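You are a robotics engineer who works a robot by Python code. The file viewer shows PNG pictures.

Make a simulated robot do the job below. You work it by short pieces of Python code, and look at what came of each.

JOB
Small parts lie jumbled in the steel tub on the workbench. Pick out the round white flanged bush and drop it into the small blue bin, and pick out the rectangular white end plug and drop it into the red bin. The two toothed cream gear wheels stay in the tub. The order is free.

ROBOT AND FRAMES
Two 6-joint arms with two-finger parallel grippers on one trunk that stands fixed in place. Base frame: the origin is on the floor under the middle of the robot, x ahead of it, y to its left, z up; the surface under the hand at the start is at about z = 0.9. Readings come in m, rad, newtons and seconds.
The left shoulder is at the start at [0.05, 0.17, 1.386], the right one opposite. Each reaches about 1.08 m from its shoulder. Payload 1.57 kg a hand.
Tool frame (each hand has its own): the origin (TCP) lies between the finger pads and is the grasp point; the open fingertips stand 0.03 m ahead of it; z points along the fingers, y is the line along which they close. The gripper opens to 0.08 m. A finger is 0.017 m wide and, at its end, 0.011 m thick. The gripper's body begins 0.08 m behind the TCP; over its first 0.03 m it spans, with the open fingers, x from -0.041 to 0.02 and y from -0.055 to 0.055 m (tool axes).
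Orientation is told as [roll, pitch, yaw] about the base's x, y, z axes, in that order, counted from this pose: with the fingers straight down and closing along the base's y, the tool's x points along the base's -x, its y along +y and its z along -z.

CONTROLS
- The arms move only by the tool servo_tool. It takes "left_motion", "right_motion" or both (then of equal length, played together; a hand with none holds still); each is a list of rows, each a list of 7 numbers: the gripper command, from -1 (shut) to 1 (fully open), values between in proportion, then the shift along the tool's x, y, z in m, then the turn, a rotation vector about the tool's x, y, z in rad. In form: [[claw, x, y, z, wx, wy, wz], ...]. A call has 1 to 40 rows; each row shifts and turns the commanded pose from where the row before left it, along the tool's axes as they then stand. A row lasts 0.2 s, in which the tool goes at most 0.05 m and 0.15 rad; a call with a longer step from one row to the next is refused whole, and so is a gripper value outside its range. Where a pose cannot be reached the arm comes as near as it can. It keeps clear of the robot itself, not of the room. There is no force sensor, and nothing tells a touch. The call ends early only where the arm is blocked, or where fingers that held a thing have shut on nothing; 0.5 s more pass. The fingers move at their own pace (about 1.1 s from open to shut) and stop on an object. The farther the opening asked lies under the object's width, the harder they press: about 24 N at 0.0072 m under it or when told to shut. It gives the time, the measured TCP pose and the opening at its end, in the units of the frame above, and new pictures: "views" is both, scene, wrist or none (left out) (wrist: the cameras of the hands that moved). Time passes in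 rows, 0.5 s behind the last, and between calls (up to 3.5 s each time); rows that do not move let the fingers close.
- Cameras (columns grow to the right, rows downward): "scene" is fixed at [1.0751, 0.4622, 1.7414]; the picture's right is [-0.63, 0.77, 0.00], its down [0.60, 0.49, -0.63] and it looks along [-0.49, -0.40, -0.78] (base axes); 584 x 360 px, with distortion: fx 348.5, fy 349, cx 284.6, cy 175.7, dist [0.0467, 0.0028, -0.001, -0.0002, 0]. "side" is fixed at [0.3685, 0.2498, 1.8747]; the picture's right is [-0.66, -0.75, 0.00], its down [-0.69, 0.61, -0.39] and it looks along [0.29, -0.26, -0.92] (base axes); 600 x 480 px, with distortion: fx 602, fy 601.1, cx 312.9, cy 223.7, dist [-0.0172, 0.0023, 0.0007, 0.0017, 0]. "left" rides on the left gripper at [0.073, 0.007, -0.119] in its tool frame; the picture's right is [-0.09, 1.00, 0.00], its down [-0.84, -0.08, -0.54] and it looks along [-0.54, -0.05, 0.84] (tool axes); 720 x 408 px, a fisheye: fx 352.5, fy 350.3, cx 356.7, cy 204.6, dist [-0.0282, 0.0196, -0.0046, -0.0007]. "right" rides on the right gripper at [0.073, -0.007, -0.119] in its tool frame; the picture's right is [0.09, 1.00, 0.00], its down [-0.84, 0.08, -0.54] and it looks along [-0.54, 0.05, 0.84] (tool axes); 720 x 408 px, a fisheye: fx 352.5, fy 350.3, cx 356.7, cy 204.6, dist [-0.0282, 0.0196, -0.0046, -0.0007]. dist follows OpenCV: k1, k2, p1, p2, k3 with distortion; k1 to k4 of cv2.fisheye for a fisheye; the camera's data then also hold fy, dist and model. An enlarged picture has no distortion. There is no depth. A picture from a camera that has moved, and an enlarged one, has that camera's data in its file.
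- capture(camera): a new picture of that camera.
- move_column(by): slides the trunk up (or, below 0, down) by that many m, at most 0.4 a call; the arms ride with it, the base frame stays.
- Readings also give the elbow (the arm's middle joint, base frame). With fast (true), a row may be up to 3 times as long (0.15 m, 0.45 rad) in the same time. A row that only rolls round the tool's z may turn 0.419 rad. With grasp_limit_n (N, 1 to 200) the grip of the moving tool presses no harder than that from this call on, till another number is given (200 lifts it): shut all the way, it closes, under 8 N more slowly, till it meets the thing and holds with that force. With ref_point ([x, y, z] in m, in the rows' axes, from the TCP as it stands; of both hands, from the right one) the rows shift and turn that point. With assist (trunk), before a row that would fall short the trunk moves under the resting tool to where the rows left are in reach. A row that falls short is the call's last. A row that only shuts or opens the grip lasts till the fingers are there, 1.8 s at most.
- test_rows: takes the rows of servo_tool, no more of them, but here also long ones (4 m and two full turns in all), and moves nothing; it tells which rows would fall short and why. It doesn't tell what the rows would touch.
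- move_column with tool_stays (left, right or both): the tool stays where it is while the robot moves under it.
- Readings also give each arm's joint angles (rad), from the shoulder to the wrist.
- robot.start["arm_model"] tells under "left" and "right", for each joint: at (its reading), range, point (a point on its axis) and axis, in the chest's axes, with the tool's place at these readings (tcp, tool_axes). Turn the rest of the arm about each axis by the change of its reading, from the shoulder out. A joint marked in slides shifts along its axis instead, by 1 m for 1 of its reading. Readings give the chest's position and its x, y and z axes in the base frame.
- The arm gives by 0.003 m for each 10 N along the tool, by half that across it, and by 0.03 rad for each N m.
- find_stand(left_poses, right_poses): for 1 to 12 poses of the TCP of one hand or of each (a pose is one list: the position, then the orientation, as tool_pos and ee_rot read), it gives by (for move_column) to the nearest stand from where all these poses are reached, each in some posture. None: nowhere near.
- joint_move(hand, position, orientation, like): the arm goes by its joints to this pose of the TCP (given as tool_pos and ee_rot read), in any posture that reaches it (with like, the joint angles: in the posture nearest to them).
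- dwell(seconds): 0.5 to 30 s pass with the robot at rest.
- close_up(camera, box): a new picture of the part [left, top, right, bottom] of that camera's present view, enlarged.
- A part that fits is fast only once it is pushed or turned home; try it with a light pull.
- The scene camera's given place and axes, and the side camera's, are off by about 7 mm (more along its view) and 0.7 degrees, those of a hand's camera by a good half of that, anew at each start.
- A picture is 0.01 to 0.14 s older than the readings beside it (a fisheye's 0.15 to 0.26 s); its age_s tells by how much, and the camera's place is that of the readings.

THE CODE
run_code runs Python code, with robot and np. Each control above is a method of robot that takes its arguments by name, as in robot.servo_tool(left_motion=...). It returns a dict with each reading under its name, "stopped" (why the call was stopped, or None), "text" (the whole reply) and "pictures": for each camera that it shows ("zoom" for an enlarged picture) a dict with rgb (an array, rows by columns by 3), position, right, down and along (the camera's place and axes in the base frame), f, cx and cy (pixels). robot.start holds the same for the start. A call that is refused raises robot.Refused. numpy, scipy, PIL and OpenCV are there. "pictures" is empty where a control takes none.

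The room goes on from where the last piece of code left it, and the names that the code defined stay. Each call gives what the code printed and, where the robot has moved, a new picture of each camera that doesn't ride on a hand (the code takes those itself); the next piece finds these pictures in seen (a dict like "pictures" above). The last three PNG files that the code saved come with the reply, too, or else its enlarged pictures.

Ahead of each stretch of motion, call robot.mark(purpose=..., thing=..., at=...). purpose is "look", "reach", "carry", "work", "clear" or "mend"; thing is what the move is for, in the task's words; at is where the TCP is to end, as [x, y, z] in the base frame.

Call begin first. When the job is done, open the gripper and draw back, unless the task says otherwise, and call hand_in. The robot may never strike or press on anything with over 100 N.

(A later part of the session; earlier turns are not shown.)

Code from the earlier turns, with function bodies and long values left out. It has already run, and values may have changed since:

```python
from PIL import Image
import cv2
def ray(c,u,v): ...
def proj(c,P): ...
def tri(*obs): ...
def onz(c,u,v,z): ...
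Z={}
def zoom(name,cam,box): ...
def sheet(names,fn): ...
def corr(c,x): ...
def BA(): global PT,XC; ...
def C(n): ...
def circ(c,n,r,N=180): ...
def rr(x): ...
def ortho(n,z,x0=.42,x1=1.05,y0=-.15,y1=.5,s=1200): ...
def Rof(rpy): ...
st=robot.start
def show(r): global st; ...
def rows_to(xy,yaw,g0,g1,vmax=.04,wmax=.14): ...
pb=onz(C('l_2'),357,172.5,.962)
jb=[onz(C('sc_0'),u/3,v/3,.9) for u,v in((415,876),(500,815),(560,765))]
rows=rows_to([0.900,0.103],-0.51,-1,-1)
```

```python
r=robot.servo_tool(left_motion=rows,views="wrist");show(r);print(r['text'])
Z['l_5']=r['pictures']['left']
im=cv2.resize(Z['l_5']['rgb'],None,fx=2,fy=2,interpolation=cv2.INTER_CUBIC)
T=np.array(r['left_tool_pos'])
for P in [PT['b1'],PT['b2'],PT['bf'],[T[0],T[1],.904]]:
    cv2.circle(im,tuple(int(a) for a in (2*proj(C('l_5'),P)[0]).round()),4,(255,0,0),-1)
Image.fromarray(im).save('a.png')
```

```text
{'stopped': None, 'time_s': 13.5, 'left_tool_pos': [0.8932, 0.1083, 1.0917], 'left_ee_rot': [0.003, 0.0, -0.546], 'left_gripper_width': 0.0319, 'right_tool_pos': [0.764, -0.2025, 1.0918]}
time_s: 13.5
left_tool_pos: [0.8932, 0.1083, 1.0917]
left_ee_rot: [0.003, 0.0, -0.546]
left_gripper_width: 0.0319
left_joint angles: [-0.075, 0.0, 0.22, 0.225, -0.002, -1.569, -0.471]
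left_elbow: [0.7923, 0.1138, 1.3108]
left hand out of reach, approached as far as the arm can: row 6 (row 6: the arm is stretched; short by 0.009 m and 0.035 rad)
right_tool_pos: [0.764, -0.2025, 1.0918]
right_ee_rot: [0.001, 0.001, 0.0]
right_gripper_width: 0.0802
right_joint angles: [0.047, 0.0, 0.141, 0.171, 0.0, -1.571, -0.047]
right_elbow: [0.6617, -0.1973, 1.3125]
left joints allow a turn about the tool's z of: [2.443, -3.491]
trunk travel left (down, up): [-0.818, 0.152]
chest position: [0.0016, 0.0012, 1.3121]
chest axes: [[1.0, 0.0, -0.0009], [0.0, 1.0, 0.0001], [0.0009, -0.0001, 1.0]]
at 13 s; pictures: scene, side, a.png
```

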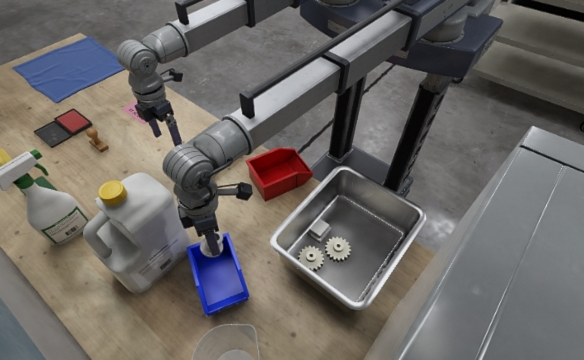

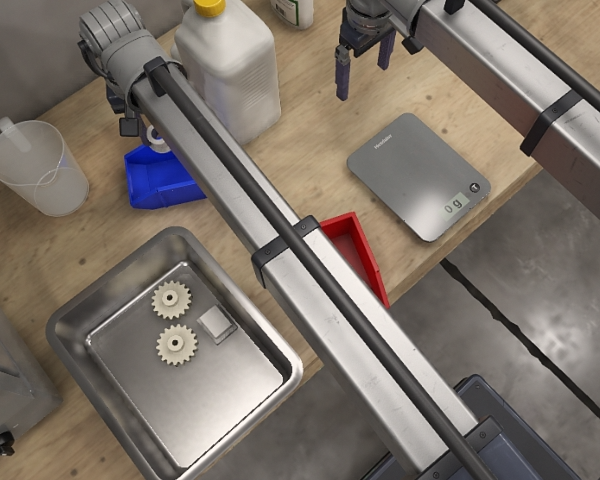

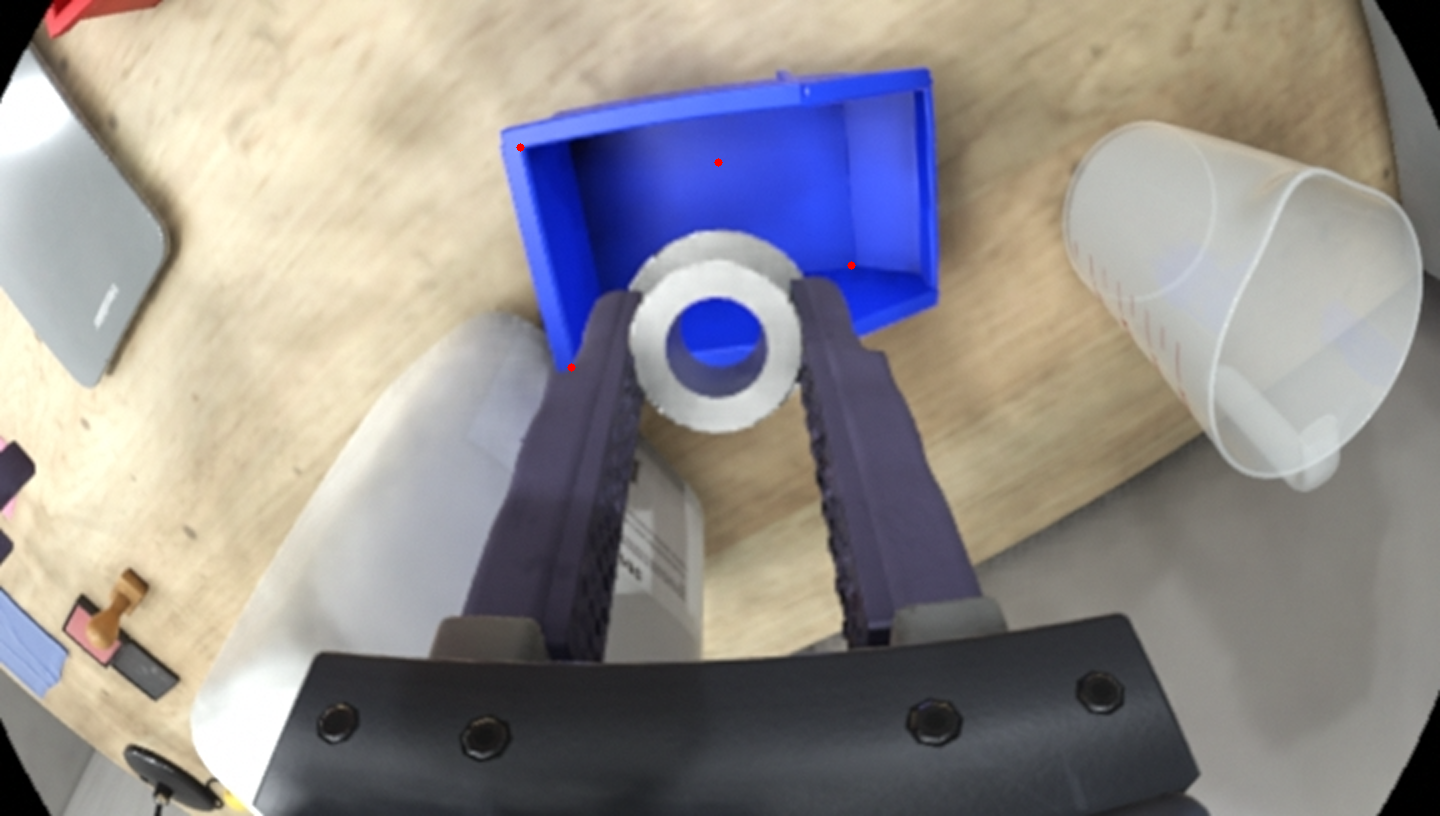

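```python
robot.mark(purpose="carry",thing="round white flanged bush",at=[0.893,0.108,0.963])
r=robot.move_column(by=0.963-1.0917);show(r)
if r['stopped'] is None and abs(r['left_tool_pos'][2]-.963)<.004:
    robot.mark(purpose="clear",thing="round white flanged bush",at=[0.893,0.108,1.065])
    r=robot.servo_tool(left_motion=[[0.65,0,0,0,0,0,0]],views="wrist");show(r);print(r['text'])
Z['l_6']=robot.capture(camera='left')['pictures']['left']
Image.fromarray(Z['l_6']['rgb']).resize((1440,816),Image.LANCZOS).save('a.png')
zoom('sc_6','scene',[165,215,275,325]);zoom('sd_6','side',[170,285,260,360]);sheet(['sc_6','sd_6'],'b.png')
```

```text
{'stopped': None, 'time_s': 15.4, 'left_tool_pos': [0.8945, 0.1076, 0.963], 'left_ee_rot': [0.003, 0.001, -0.546], 'left_gripper_width': 0.0319, 'right_tool_pos': [0.7632, -0.2015, 0.9636]}
{'stopped': None, 'time_s': 16.6, 'left_tool_pos': [0.8949, 0.1086, 0.9636], 'left_ee_rot': [0.003, 0.001, -0.546], 'left_gripper_width': 0.0661, 'right_tool_pos': [0.7633, -0.2015, 0.9635]}
time_s: 16.6
left_tool_pos: [0.8949, 0.1086, 0.9636]
left_ee_rot: [0.003, 0.001, -0.546]
left_gripper_width: 0.0661
left_joint angles: [-0.073, 0.0, 0.22, 0.225, -0.002, -1.571, -0.473]
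left_elbow: [0.7917, 0.1151, 1.183]
right_tool_pos: [0.7633, -0.2015, 0.9635]
right_ee_rot: [0.001, 0.001, 0.0]
right_gripper_width: 0.0802
right_joint angles: [0.047, 0.0, 0.141, 0.171, 0.0, -1.571, -0.047]
right_elbow: [0.6653, -0.1987, 1.1846]
left joints allow a turn about the tool's z of: [2.443, -3.491]
trunk travel left (down, up): [-0.69, 0.28]
chest position: [0.0012, -0.0002, 1.1831]
chest axes: [[1.0, 0.0, -0.001], [0.0, 1.0, 0.0001], [0.001, -0.0001, 1.0]]
b.png [(359, 584, 3), (479, 600, 3)]
at 17 s; pictures: scene, side, a.png, b.png
```

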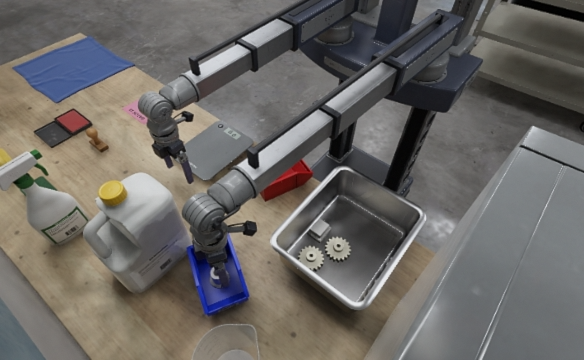

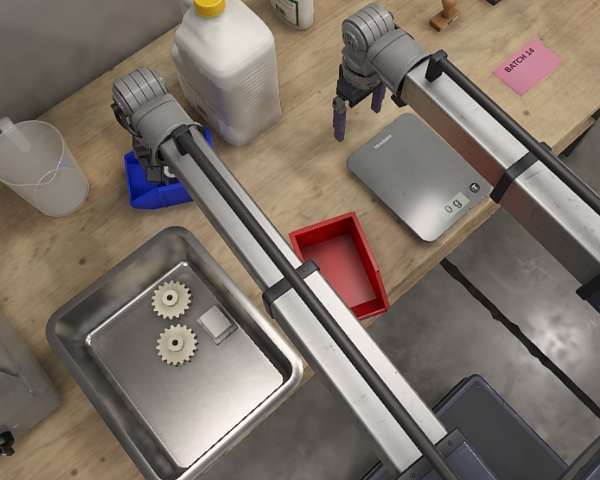

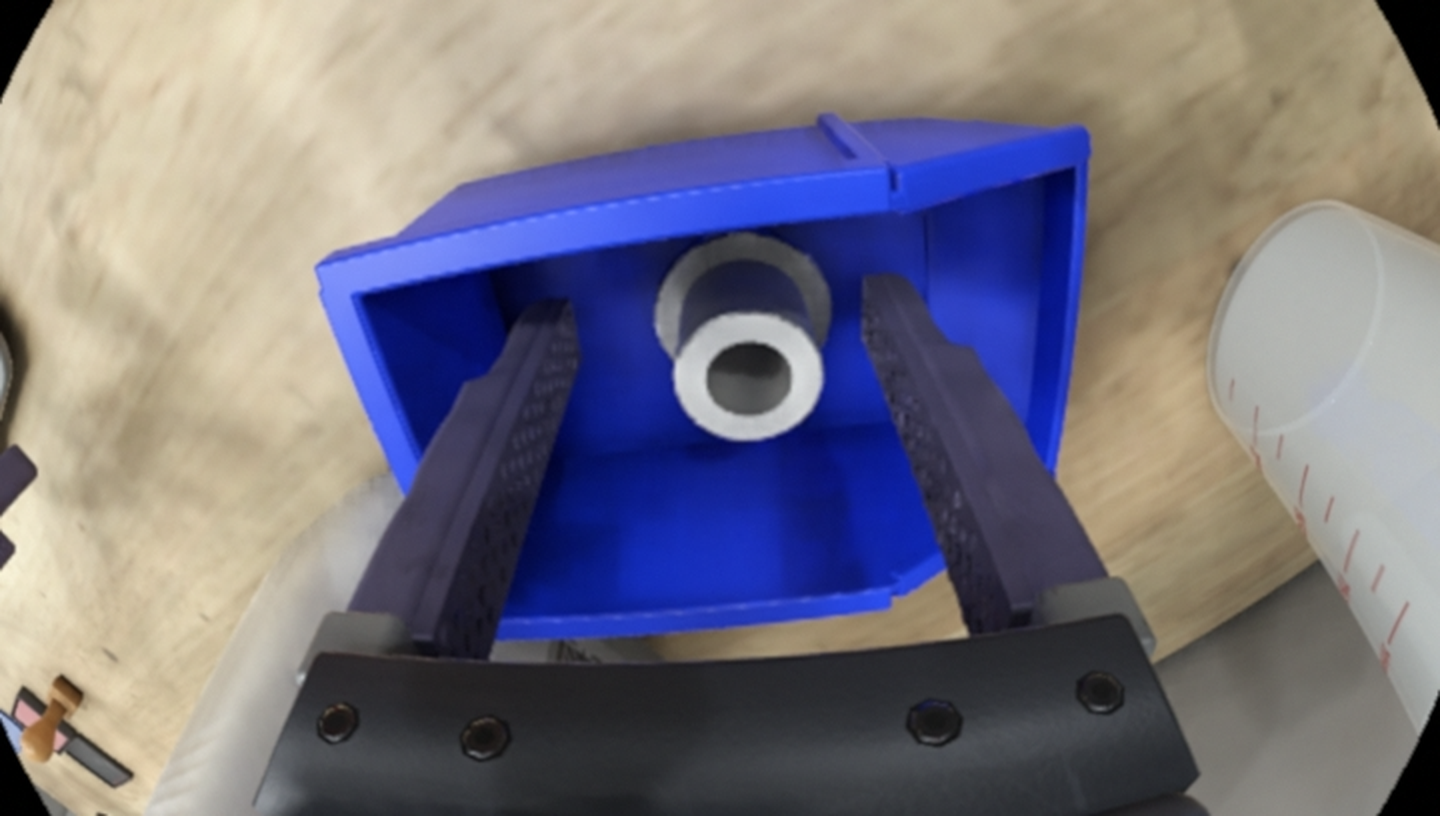

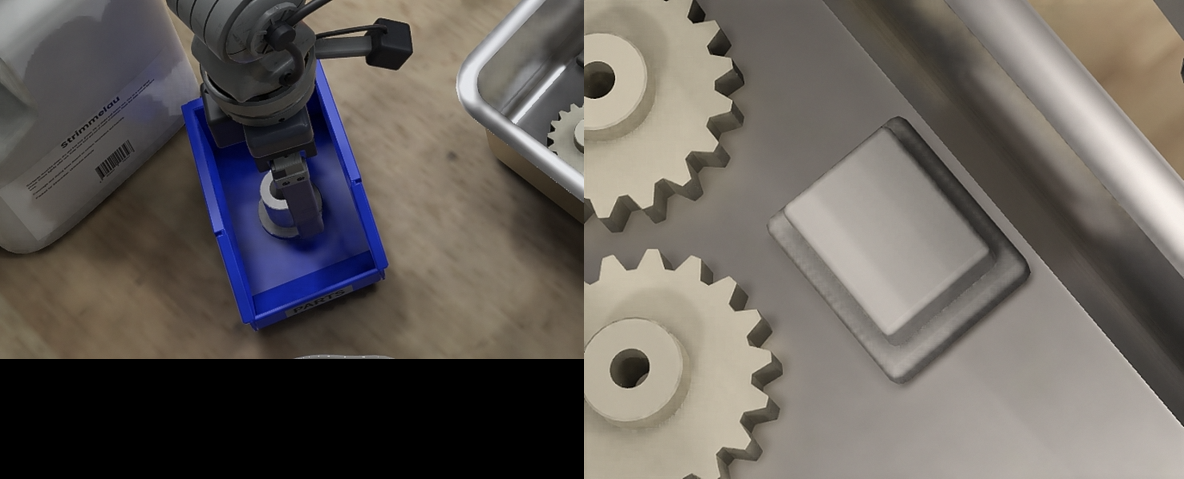

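```python
r=robot.move_column(by=0.105);show(r)
cs=[onz(C('sd_6'),u-584,v,.9283) for u,v in((885,123),(992,248),(889,339),(781,210))];print(cs,np.mean(cs,0))
c0=onz(C('sc_4'),263,187,.9283);print(c0)
for z in(.918,.915,.912,.909):print(z,proj(C('sc_4'),[c0[0],c0[1],z]).round(1))
print(tri((C('sd_6'),767-584,225),(C('sc_4'),261,219)),tri((C('sd_6'),897-584,379),(C('sc_4'),330,136)))
rows=rows_to([0.646,0.2165],-np.pi/2,.65,.65);print(np.round(rows,5))
print(robot.test_rows(left_motion=rows)['text'])
for dz in(-.008,-.004,-.002,-.001,.001,.002,.004,.008):
    print(dz,robot.test_rows(left_motion=[[.65,0,0,dz,0,0,0]])['text'][:130],'||',robot.test_rows(left_motion=rows+[[.65,0,0,dz,0,0,0]])['text'][:130])
```

```text
{'stopped': None, 'time_s': 18.4, 'left_tool_pos': [0.8935, 0.1078, 1.0681], 'left_ee_rot': [0.003, 0.001, -0.546], 'left_gripper_width': 0.0661, 'right_tool_pos': [0.764, -0.2035, 1.0682]}
[array([0.669 , 0.1987, 0.9283]), array([0.6257, 0.1984, 0.9283]), array([0.6246, 0.2318, 0.9283]), array([0.6684, 0.2322, 0.9283])] [0.646925 0.215275 0.9283  ]
[0.6681 0.2328 0.9283]
0.918 [[261.4 198.8]]
0.915 [[260.9 202.3]]
0.912 [[260.5 205.6]]
0.909 [[260. 209.]]
(array([0.673 , 0.2368, 0.9115]), [0.0001, 0.0001]) (array([0.6198, 0.2361, 0.9115]), [0.0, 0.0])
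[[ 6.5000e-01  1.2360e-02 -1.6400e-03  1.0000e-05  1.0000e-04 -1.1000e-04
   4.7260e-02]
 [ 6.5000e-01  3.1060e-02 -5.6300e-03  2.0000e-05  2.6000e-04 -2.9000e-04
   1.1967e-01]
 [ 6.5000e-01  3.4830e-02 -1.0740e-02  1.0000e-05  3.0000e-04 -3.3000e-04
   1.3819e-01]
 [ 6.5000e-01  3.3020e-02 -1.5440e-02  0.0000e+00  3.0000e-04 -3.3000e-04
   1.3819e-01]
 [ 6.5000e-01  3.0580e-02 -1.9840e-02 -0.0000e+00  3.0000e-04 -3.3000e-04
   1.3819e-01]
 [ 6.5000e-01  2.7560e-02 -2.3860e-02 -1.0000e-05  3.0000e-04 -3.3000e-04
   1.3819e-01]
 [ 6.5000e-01  2.4010e-02 -2.7430e-02 -1.0000e-05  3.0000e-04 -3.3000e-04
   1.3819e-01]
 [ 6.5000e-01  1.7320e-02 -2.6390e-02 -0.0000e+00  2.6000e-04 -2.9000e-04
   1.1967e-01]
 [ 6.5000e-01  5.5500e-03 -1.1160e-02 -0.0000e+00  1.0000e-04 -1.1000e-04
   4.7260e-02]]
every row is in reach
-0.008 left hand would fall short: row 1 (row 1: the arm is stretched; short by 0.008 m and 0.0 rad; no clear posture reaches the last po || left hand would fall short: row 10 (row 10: the arm can't take that pose from this posture; short by 0.008 m and 0.0 rad; no clear
-0.004 left hand would fall short: row 1 (row 1: the arm is stretched; short by 0.004 m and 0.0 rad; no clear posture reaches the last po || left hand would fall short: row 10 (row 10: the arm can't take that pose from this posture; short by 0.004 m and 0.0 rad; no clear
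-0.002 every row is in reach || every row is in reach
-0.001 every row is in reach || every row is in reach
0.001 every row is in reach || every row is in reach
0.002 every row is in reach || every row is in reach
0.004 left hand would fall short: row 1 (row 1: the arm is stretched; short by 0.004 m and 0.0 rad; no clear posture reaches the last po || left hand would fall short: row 10 (row 10: the arm can't take that pose from this posture; short by 0.004 m and 0.0 rad; no clear
0.008 left hand would fall short: row 1 (row 1: the arm is stretched; short by 0.008 m and 0.0 rad; no clear posture reaches the last po || left hand would fall short: row 10 (row 10: the arm can't take that pose from this posture; short by 0.008 m and 0.0 rad; no clear
at 18 s; pictures: scene, side
```

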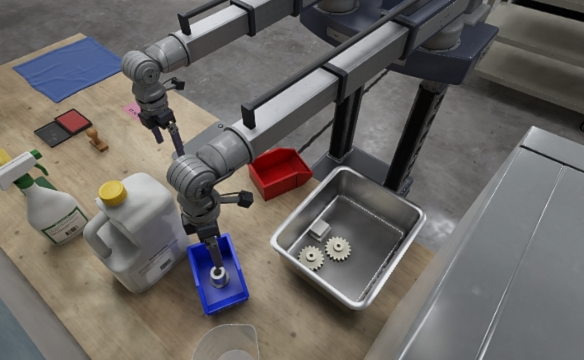

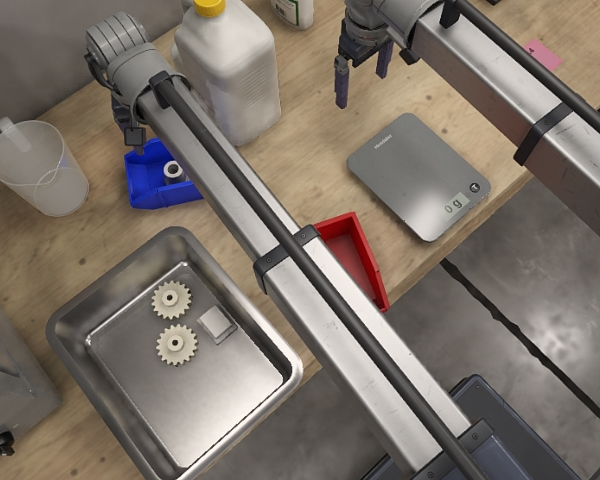

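```python
def ok(rows): return robot.test_rows(left_motion=rows)['text'].startswith('every row')
def zwin(rows,g):
    e=[]
    for s in(1,-1):
        lo,hi=0,.008
        for _ in range(7):
            m=(lo+hi)/2
            if ok(rows+[[g,0,0,s*m,0,0,0]]):lo=m
            else:hi=m
        e.append(s*(lo+hi)/2)
    return e
import time;t0=time.time()
for k in(0,3,6,9): print(k,np.round(zwin(rows[:k],.65),5),round(time.time()-t0,1))
```

```text
0 [ 0.00322 -0.00272] 3.1
3 [ 0.00297 -0.00297] 5.4
6 [ 0.00234 -0.00347] 8.2
9 [ 0.00322 -0.00272] 11.0
at 18 s; pictures: scene, side
```

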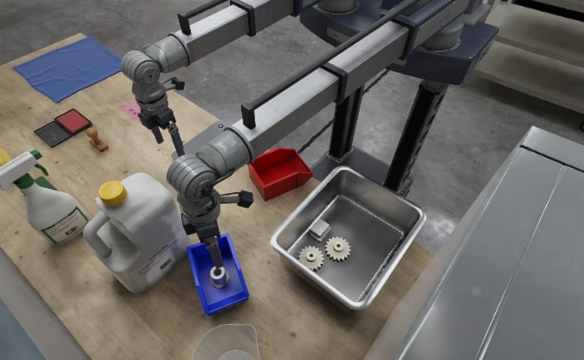

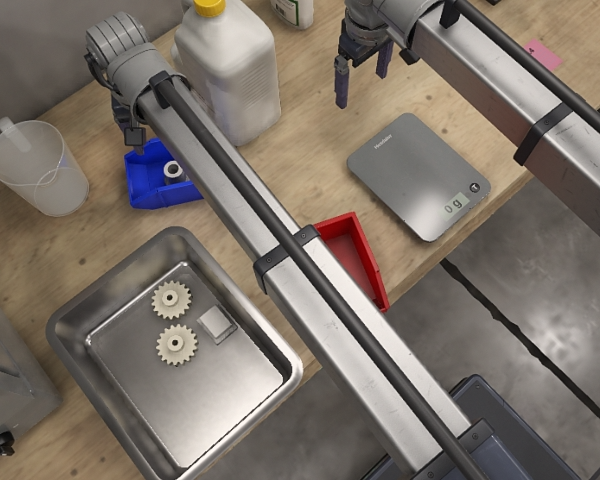

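```python
robot.mark(purpose="reach",thing="rectangular white end plug",at=[0.646,0.2165,0.946])
r=robot.servo_tool(left_motion=rows,views="wrist");show(r);print(r['text'])
Z['l_7']=r['pictures']['left']
zoom('l_7z','left',[260,20,460,200])
im=Z['l_7z']['rgb'].copy();T=np.array(r['left_tool_pos'])
for P in cs: cv2.circle(im,tuple(int(a) for a in proj(C('l_7z'),P)[0].round()),3,(255,0,0),-1)
for s in(-1,1):
    cv2.polylines(im,[proj(C('l_7z'),[[T[0]+s*a,T[1]+b,.928] for a,b in((.033,-.0085),(.033,.0085),(.044,.0085),(.044,-.0085))]).round().astype(np.int32)],True,(0,255,0),1)
Image.fromarray(im).save('a.png')
```

```text
{'stopped': None, 'time_s': 20.8, 'left_tool_pos': [0.6471, 0.2171, 1.0688], 'left_ee_rot': [-0.002, -0.003, -1.569], 'left_gripper_width': 0.0661, 'right_tool_pos': [0.7635, -0.2033, 1.0687]}
time_s: 20.8
left_tool_pos: [0.6471, 0.2171, 1.0688]
left_ee_rot: [-0.002, -0.003, -1.569]
left_gripper_width: 0.0661
left_joint angles: [0.082, 0.0, 0.096, 0.101, 0.003, -1.571, -1.651]
left_elbow: [0.5474, 0.2127, 1.2887]
right_tool_pos: [0.7635, -0.2033, 1.0687]
right_ee_rot: [0.001, 0.001, 0.0]
right_gripper_width: 0.0802
right_joint angles: [0.045, 0.0, 0.141, 0.171, 0.0, -1.571, -0.047]
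right_elbow: [0.6639, -0.1966, 1.2895]
left joints allow a turn about the tool's z of: [1.222, -4.538]
trunk travel left (down, up): [-0.795, 0.175]
chest position: [0.0009, 0.0003, 1.2887]
chest axes: [[1.0, 0.0, -0.0007], [0.0, 1.0, 0.0], [0.0007, 0.0, 1.0]]
at 21 s; pictures: scene, side, a.png
```

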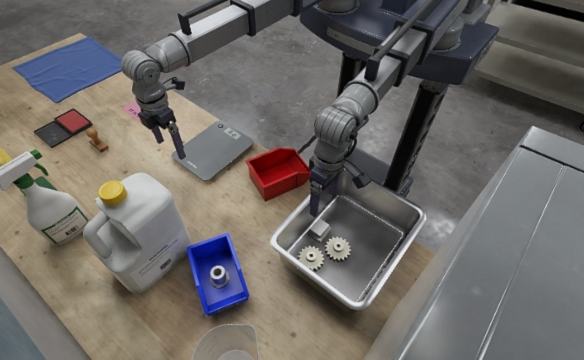

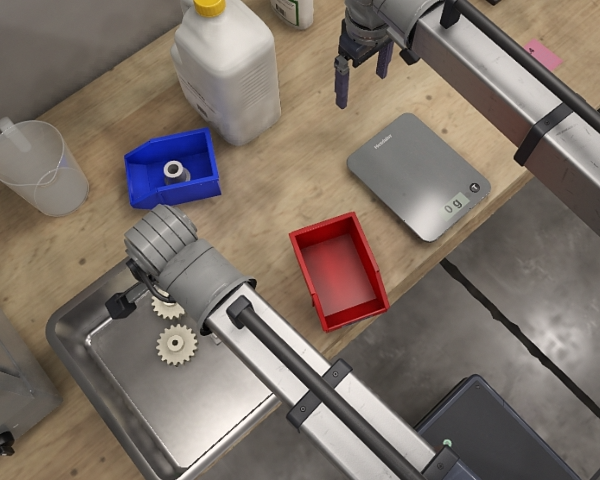

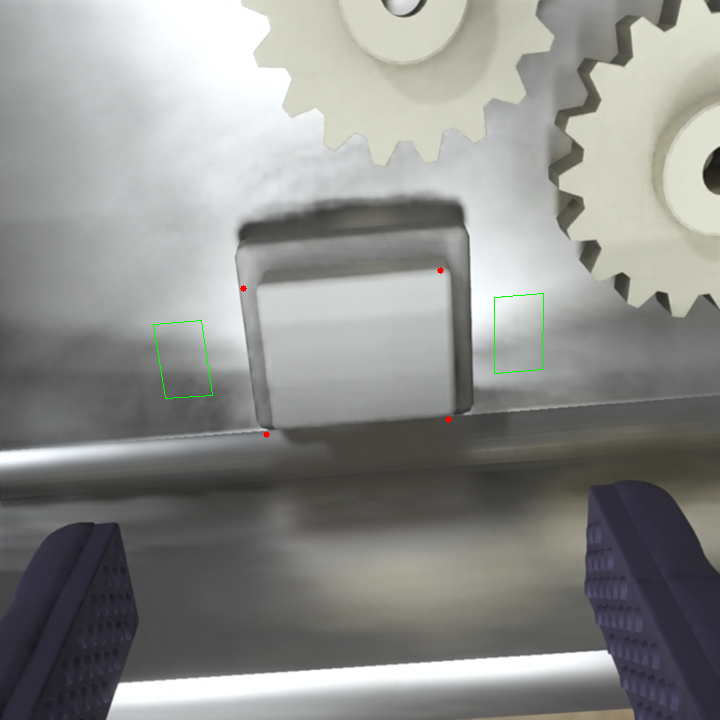

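```python
r=robot.move_column(by=0.946-1.0688);show(r)
Z['l_8']=robot.capture(camera='left')['pictures']['left']
Image.fromarray(Z['l_8']['rgb']).resize((1440,816),Image.LANCZOS).save('a.png')
zoom('sc_8','scene',[285,200,355,260]);Image.fromarray(Z['sc_8']['rgb']).save('b.png')
```

```text
{'stopped': None, 'time_s': 22.8, 'left_tool_pos': [0.6475, 0.2189, 0.9453], 'left_ee_rot': [-0.002, -0.001, -1.569], 'left_gripper_width': 0.0661, 'right_tool_pos': [0.7626, -0.2038, 0.946]}
at 23 s; pictures: scene, side, a.png, b.png
```

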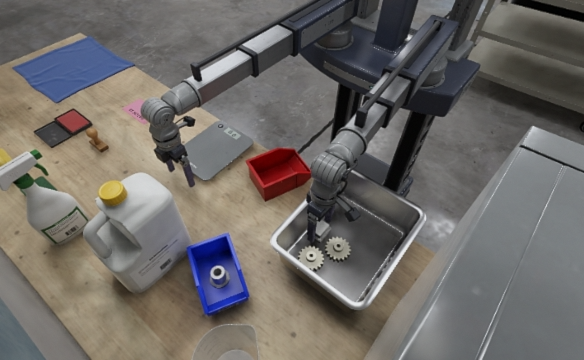

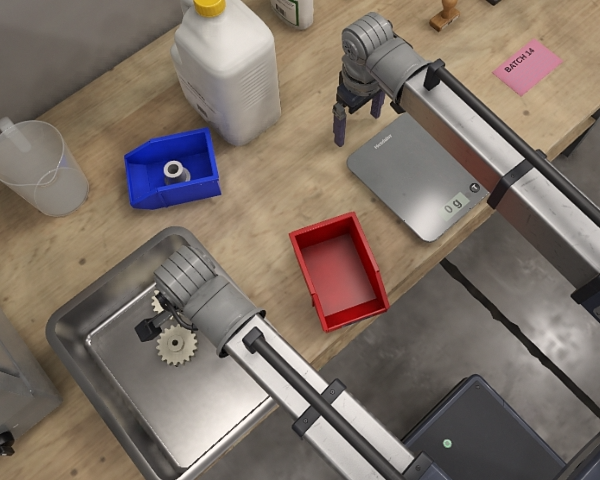

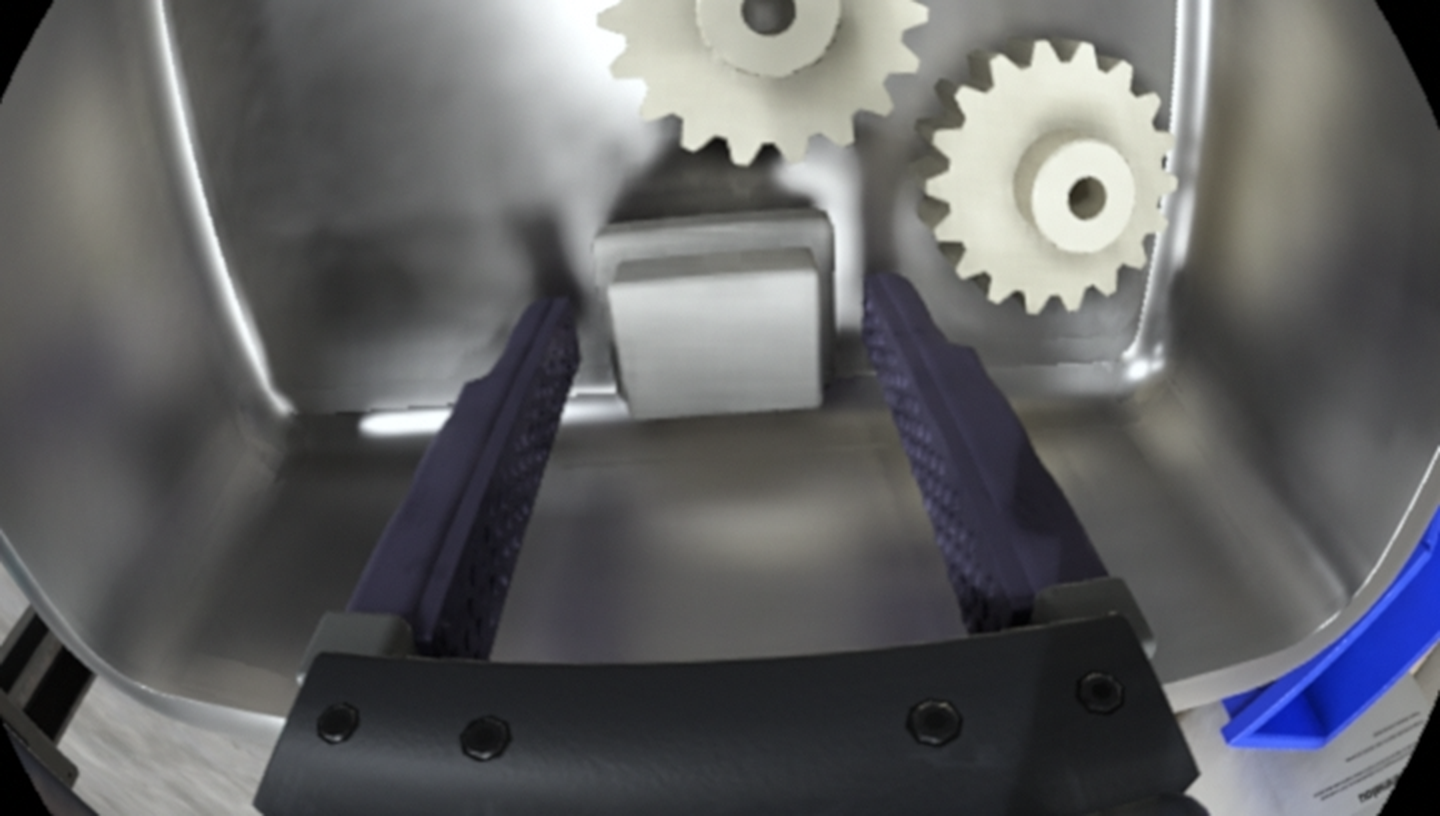

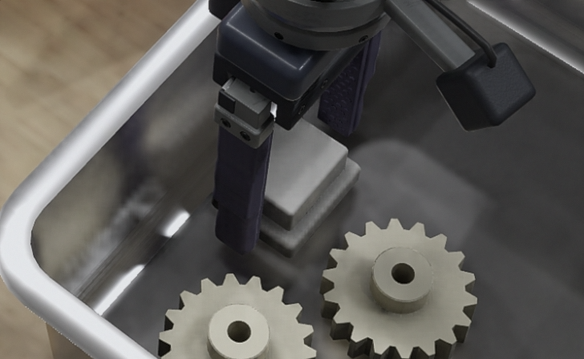

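```python
r=robot.servo_tool(left_motion=[[-1,0,0,0,0,0,0]],views="none");show(r)
if .038<r['left_gripper_width']<.056:
    robot.mark(purpose="carry",thing="rectangular white end plug",at=[0.581,0.011,0.953])
    r=robot.move_column(by=0.135);show(r)
    rows=rows_to([0.581,0.011],-1.947,-1,-1,vmax=.035);print(len(rows),robot.test_rows(left_motion=rows)['text'])
    for k in(0,len(rows)//2,len(rows)): print(k,np.round(zwin(rows[:k],-1),5))
Z['l_9']=robot.capture(camera='left')['pictures']['left']
Image.fromarray(Z['l_9']['rgb']).resize((1440,816),Image.LANCZOS).save('a.png')
```

```text
{'stopped': None, 'time_s': 24.4, 'left_tool_pos': [0.6477, 0.2184, 0.9453], 'left_ee_rot': [-0.001, -0.001, -1.567], 'left_gripper_width': 0.043, 'right_tool_pos': [0.7625, -0.2038, 0.946]}
{'stopped': None, 'time_s': 26.5, 'left_tool_pos': [0.6463, 0.2174, 1.0818], 'left_ee_rot': [-0.001, -0.001, -1.567], 'left_gripper_width': 0.043, 'right_tool_pos': [0.7636, -0.2032, 1.0806]}
8 every row is in reach
0 [ 0.00322 -0.00272]
4 [ 0.00247 -0.00353]
8 [ 0.00234 -0.00366]
at 26 s; pictures: scene, side, a.png
```

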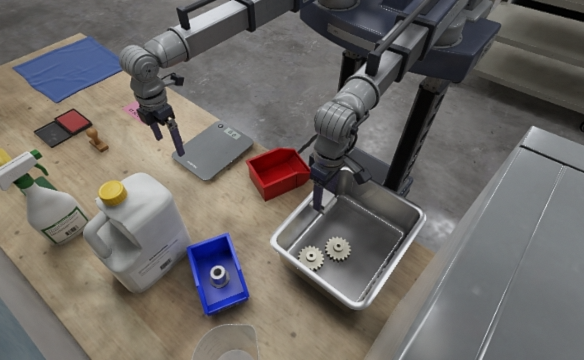

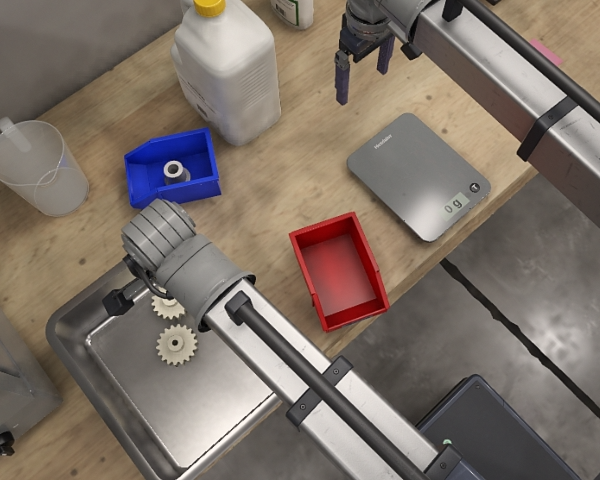

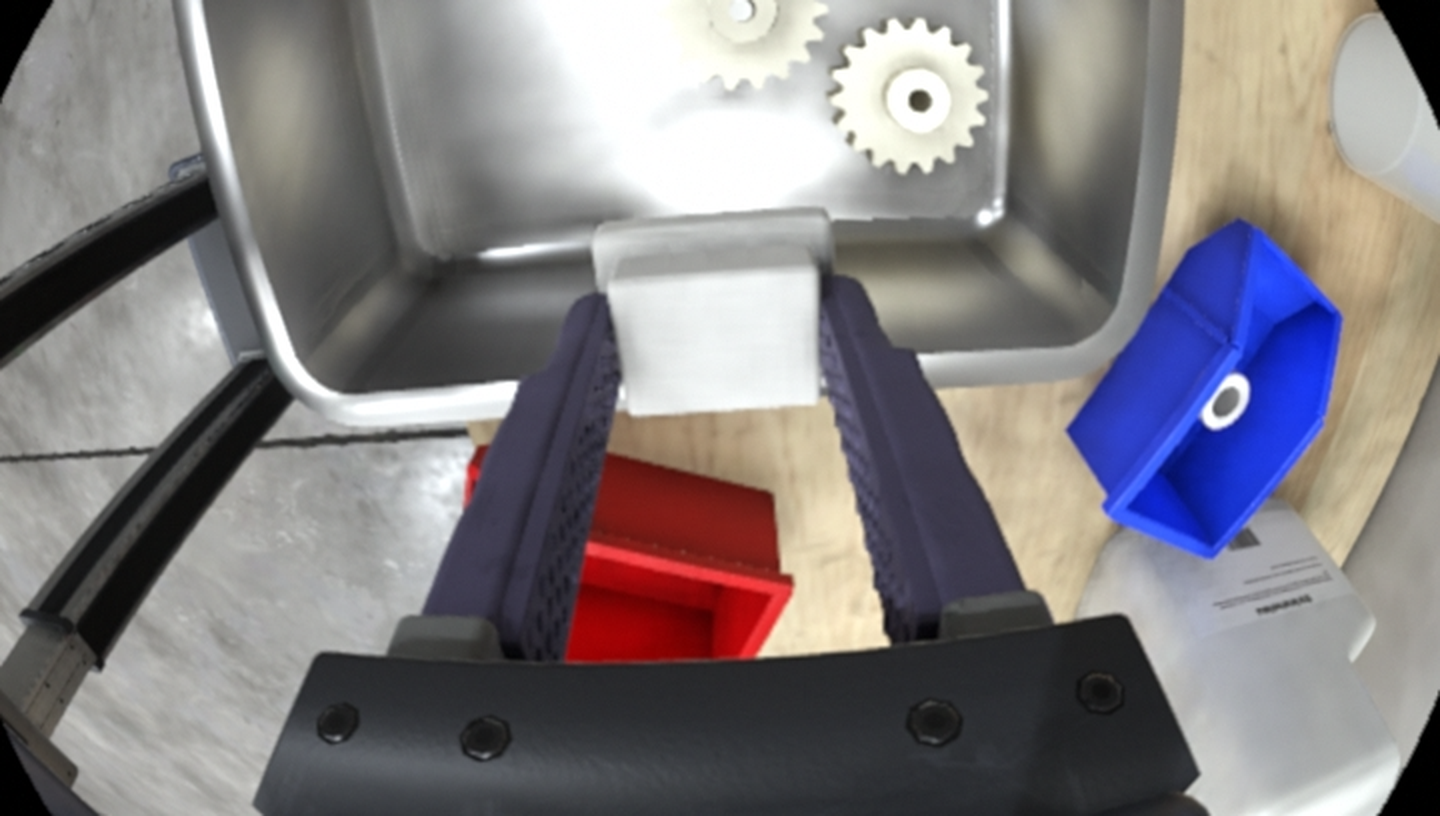

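```python
for i,dz in enumerate([-.00005,-.00015,-.0002,-.0002,-.00005,-.00005,0,0]): rows[i][3]+=dz
for k in(2,4,6,8): print(k,np.round(zwin(rows[:k],-1),5))
r=robot.servo_tool(left_motion=rows,views="wrist");show(r);print(r['text'])
Z['l_10']=r['pictures']['left']
im=cv2.resize(Z['l_10']['rgb'],None,fx=2,fy=2,interpolation=cv2.INTER_CUBIC)
T=np.array(r['left_tool_pos'])
for P in [PT['r1'],PT['r2'],[T[0],T[1],.904]]:
    cv2.circle(im,tuple(int(a) for a in (2*proj(C('l_10'),P)[0]).round()),4,(0,255,0),-1)
Image.fromarray(im).save('a.png')
```

```text
2 [ 0.00322 -0.00266]
4 [ 0.00297 -0.00303]
6 [ 0.00247 -0.00334]
8 [ 0.00284 -0.00316]
{'stopped': None, 'time_s': 29.2, 'left_tool_pos': [0.5817, 0.013, 1.0794], 'left_ee_rot': [-0.002, -0.005, -1.95], 'left_gripper_width': 0.043, 'right_tool_pos': [0.7634, -0.2035, 1.0807]}
time_s: 29.2
left_tool_pos: [0.5817, 0.013, 1.0794]
left_ee_rot: [-0.002, -0.005, -1.95]
left_gripper_width: 0.043
left_joint angles: [-0.284, 0.0, 0.075, 0.079, 0.005, -1.573, -1.665]
left_elbow: [0.4855, 0.0426, 1.3025]
right_tool_pos: [0.7634, -0.2035, 1.0807]
right_ee_rot: [0.001, 0.001, 0.0]
right_gripper_width: 0.0802
right_joint angles: [0.045, 0.0, 0.141, 0.171, 0.0, -1.571, -0.045]
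right_elbow: [0.6644, -0.1989, 1.3034]
left joints allow a turn about the tool's z of: [1.222, -4.538]
trunk travel left (down, up): [-0.807, 0.163]
chest position: [0.0015, -0.001, 1.3001]
chest axes: [[1.0, 0.0, -0.0006], [0.0, 1.0, 0.0002], [0.0006, -0.0002, 1.0]]
at 29 s; pictures: scene, side, a.png
```

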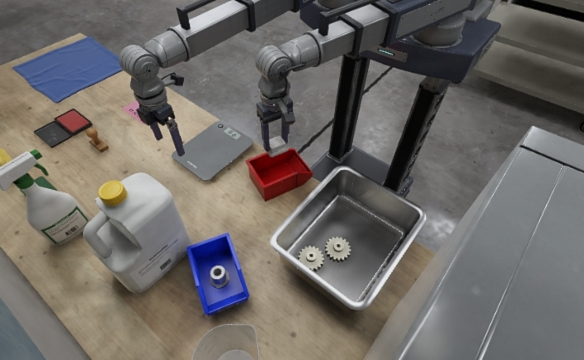

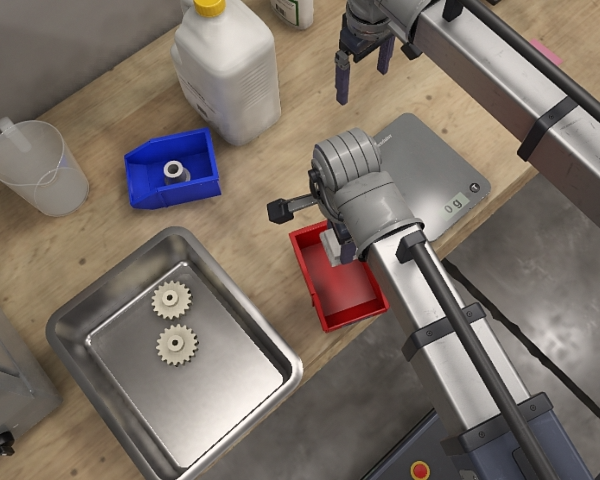

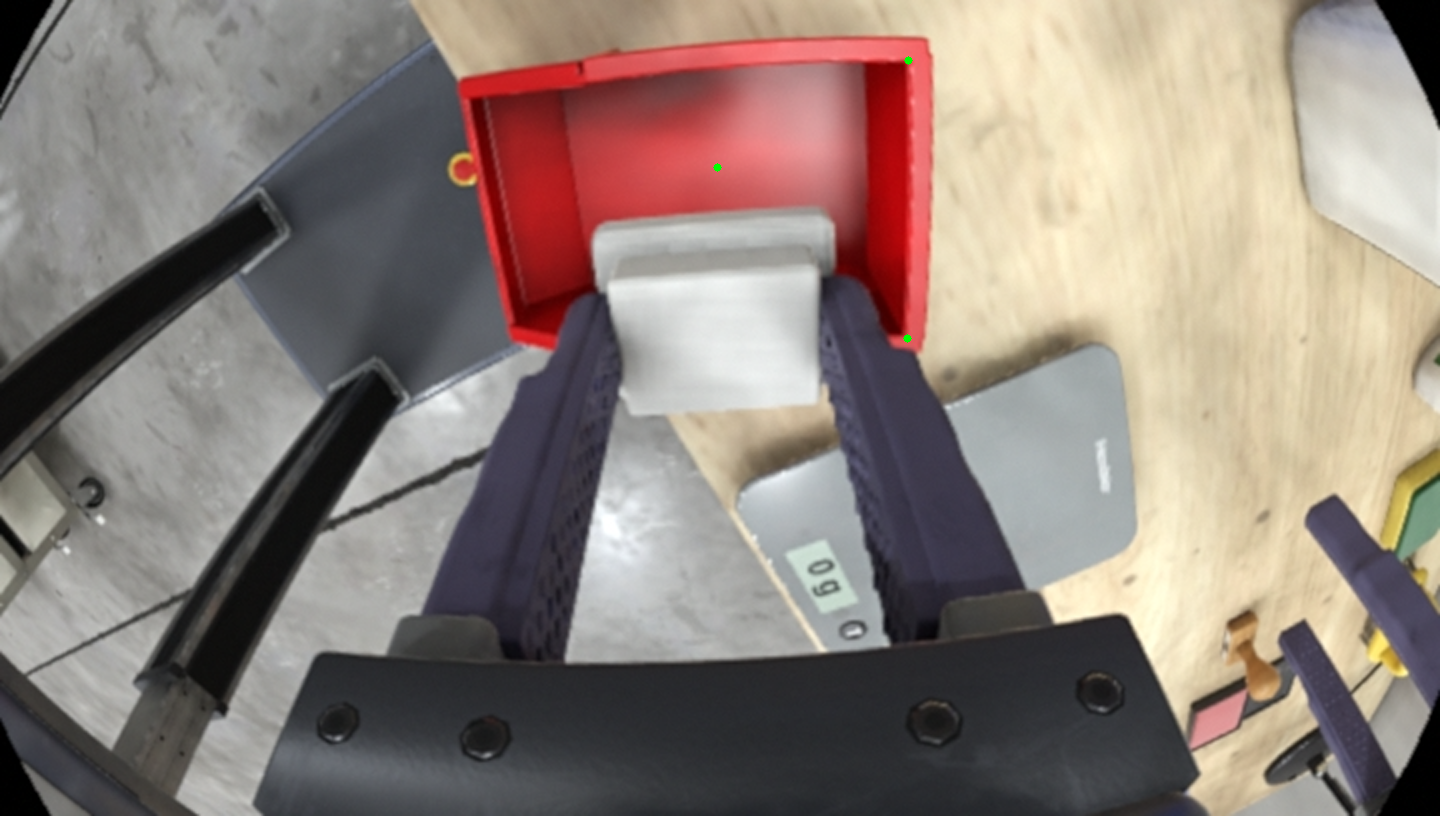

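```python
r=robot.move_column(by=-0.127);show(r)
if r['stopped'] is None and abs(r['left_tool_pos'][2]-.953)<.004:
    robot.mark(purpose="clear",thing="rectangular white end plug",at=[0.581,0.012,1.123])
    r=robot.servo_tool(left_motion=[[0.75,0,0,0,0,0,0]],views="none");show(r)
    if r['left_gripper_width']>.06:
        r=robot.move_column(by=0.17);show(r)
Z['l_11']=robot.capture(camera='left')['pictures']['left']
Image.fromarray(Z['l_11']['rgb']).resize((1440,816),Image.LANCZOS).save('a.png')
zoom('sc_11','scene',[165,135,435,325]);Image.fromarray(Z['sc_11']['rgb']).save('b.png')
```

```text
{'stopped': None, 'time_s': 31.1, 'left_tool_pos': [0.5819, 0.0143, 0.9541], 'left_ee_rot': [-0.002, -0.005, -1.95], 'left_gripper_width': 0.043, 'right_tool_pos': [0.7631, -0.2033, 0.9538]}
{'stopped': None, 'time_s': 32.1, 'left_tool_pos': [0.5816, 0.0144, 0.9541], 'left_ee_rot': [0.002, 0.001, -1.95], 'left_gripper_width': 0.0703, 'right_tool_pos': [0.7632, -0.2034, 0.9537]}
{'stopped': None, 'time_s': 34.6, 'left_tool_pos': [0.5812, 0.015, 1.1236], 'left_ee_rot': [0.002, 0.001, -1.95], 'left_gripper_width': 0.0703, 'right_tool_pos': [0.7641, -0.2048, 1.1239]}
at 35 s; pictures: scene, side, a.png, b.png
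```

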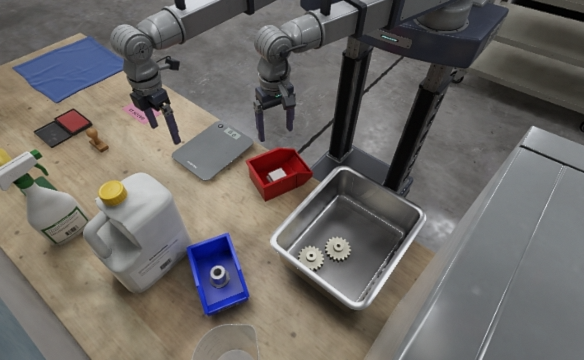

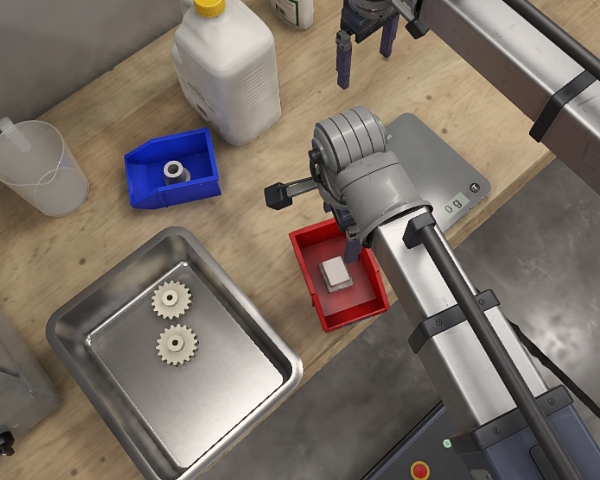

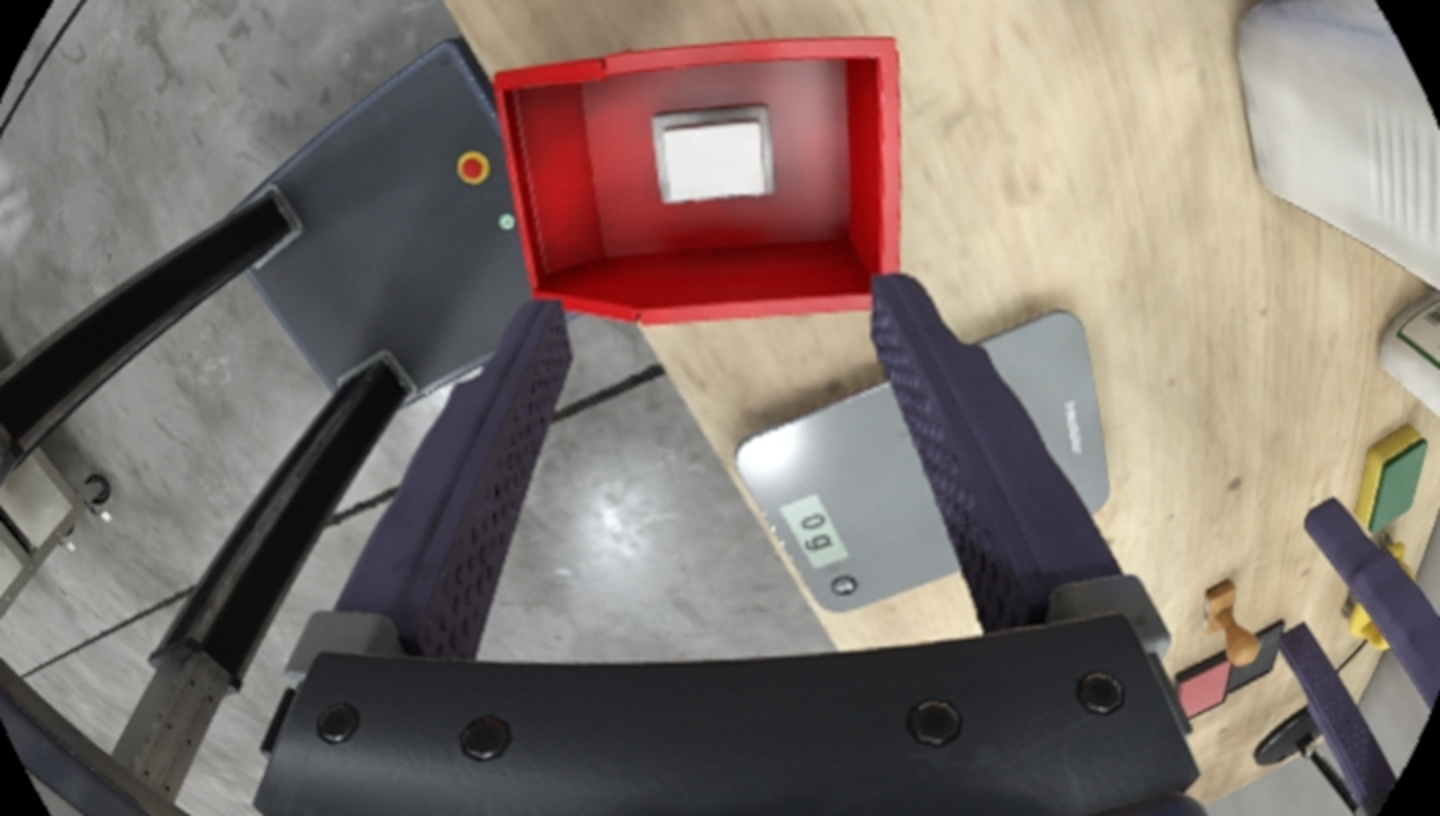

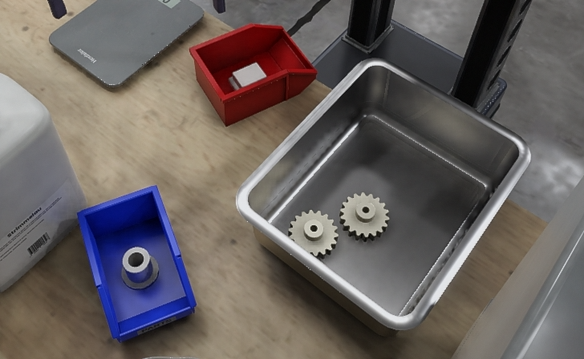

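Request:
hand_in()

```text
Handed in.
```

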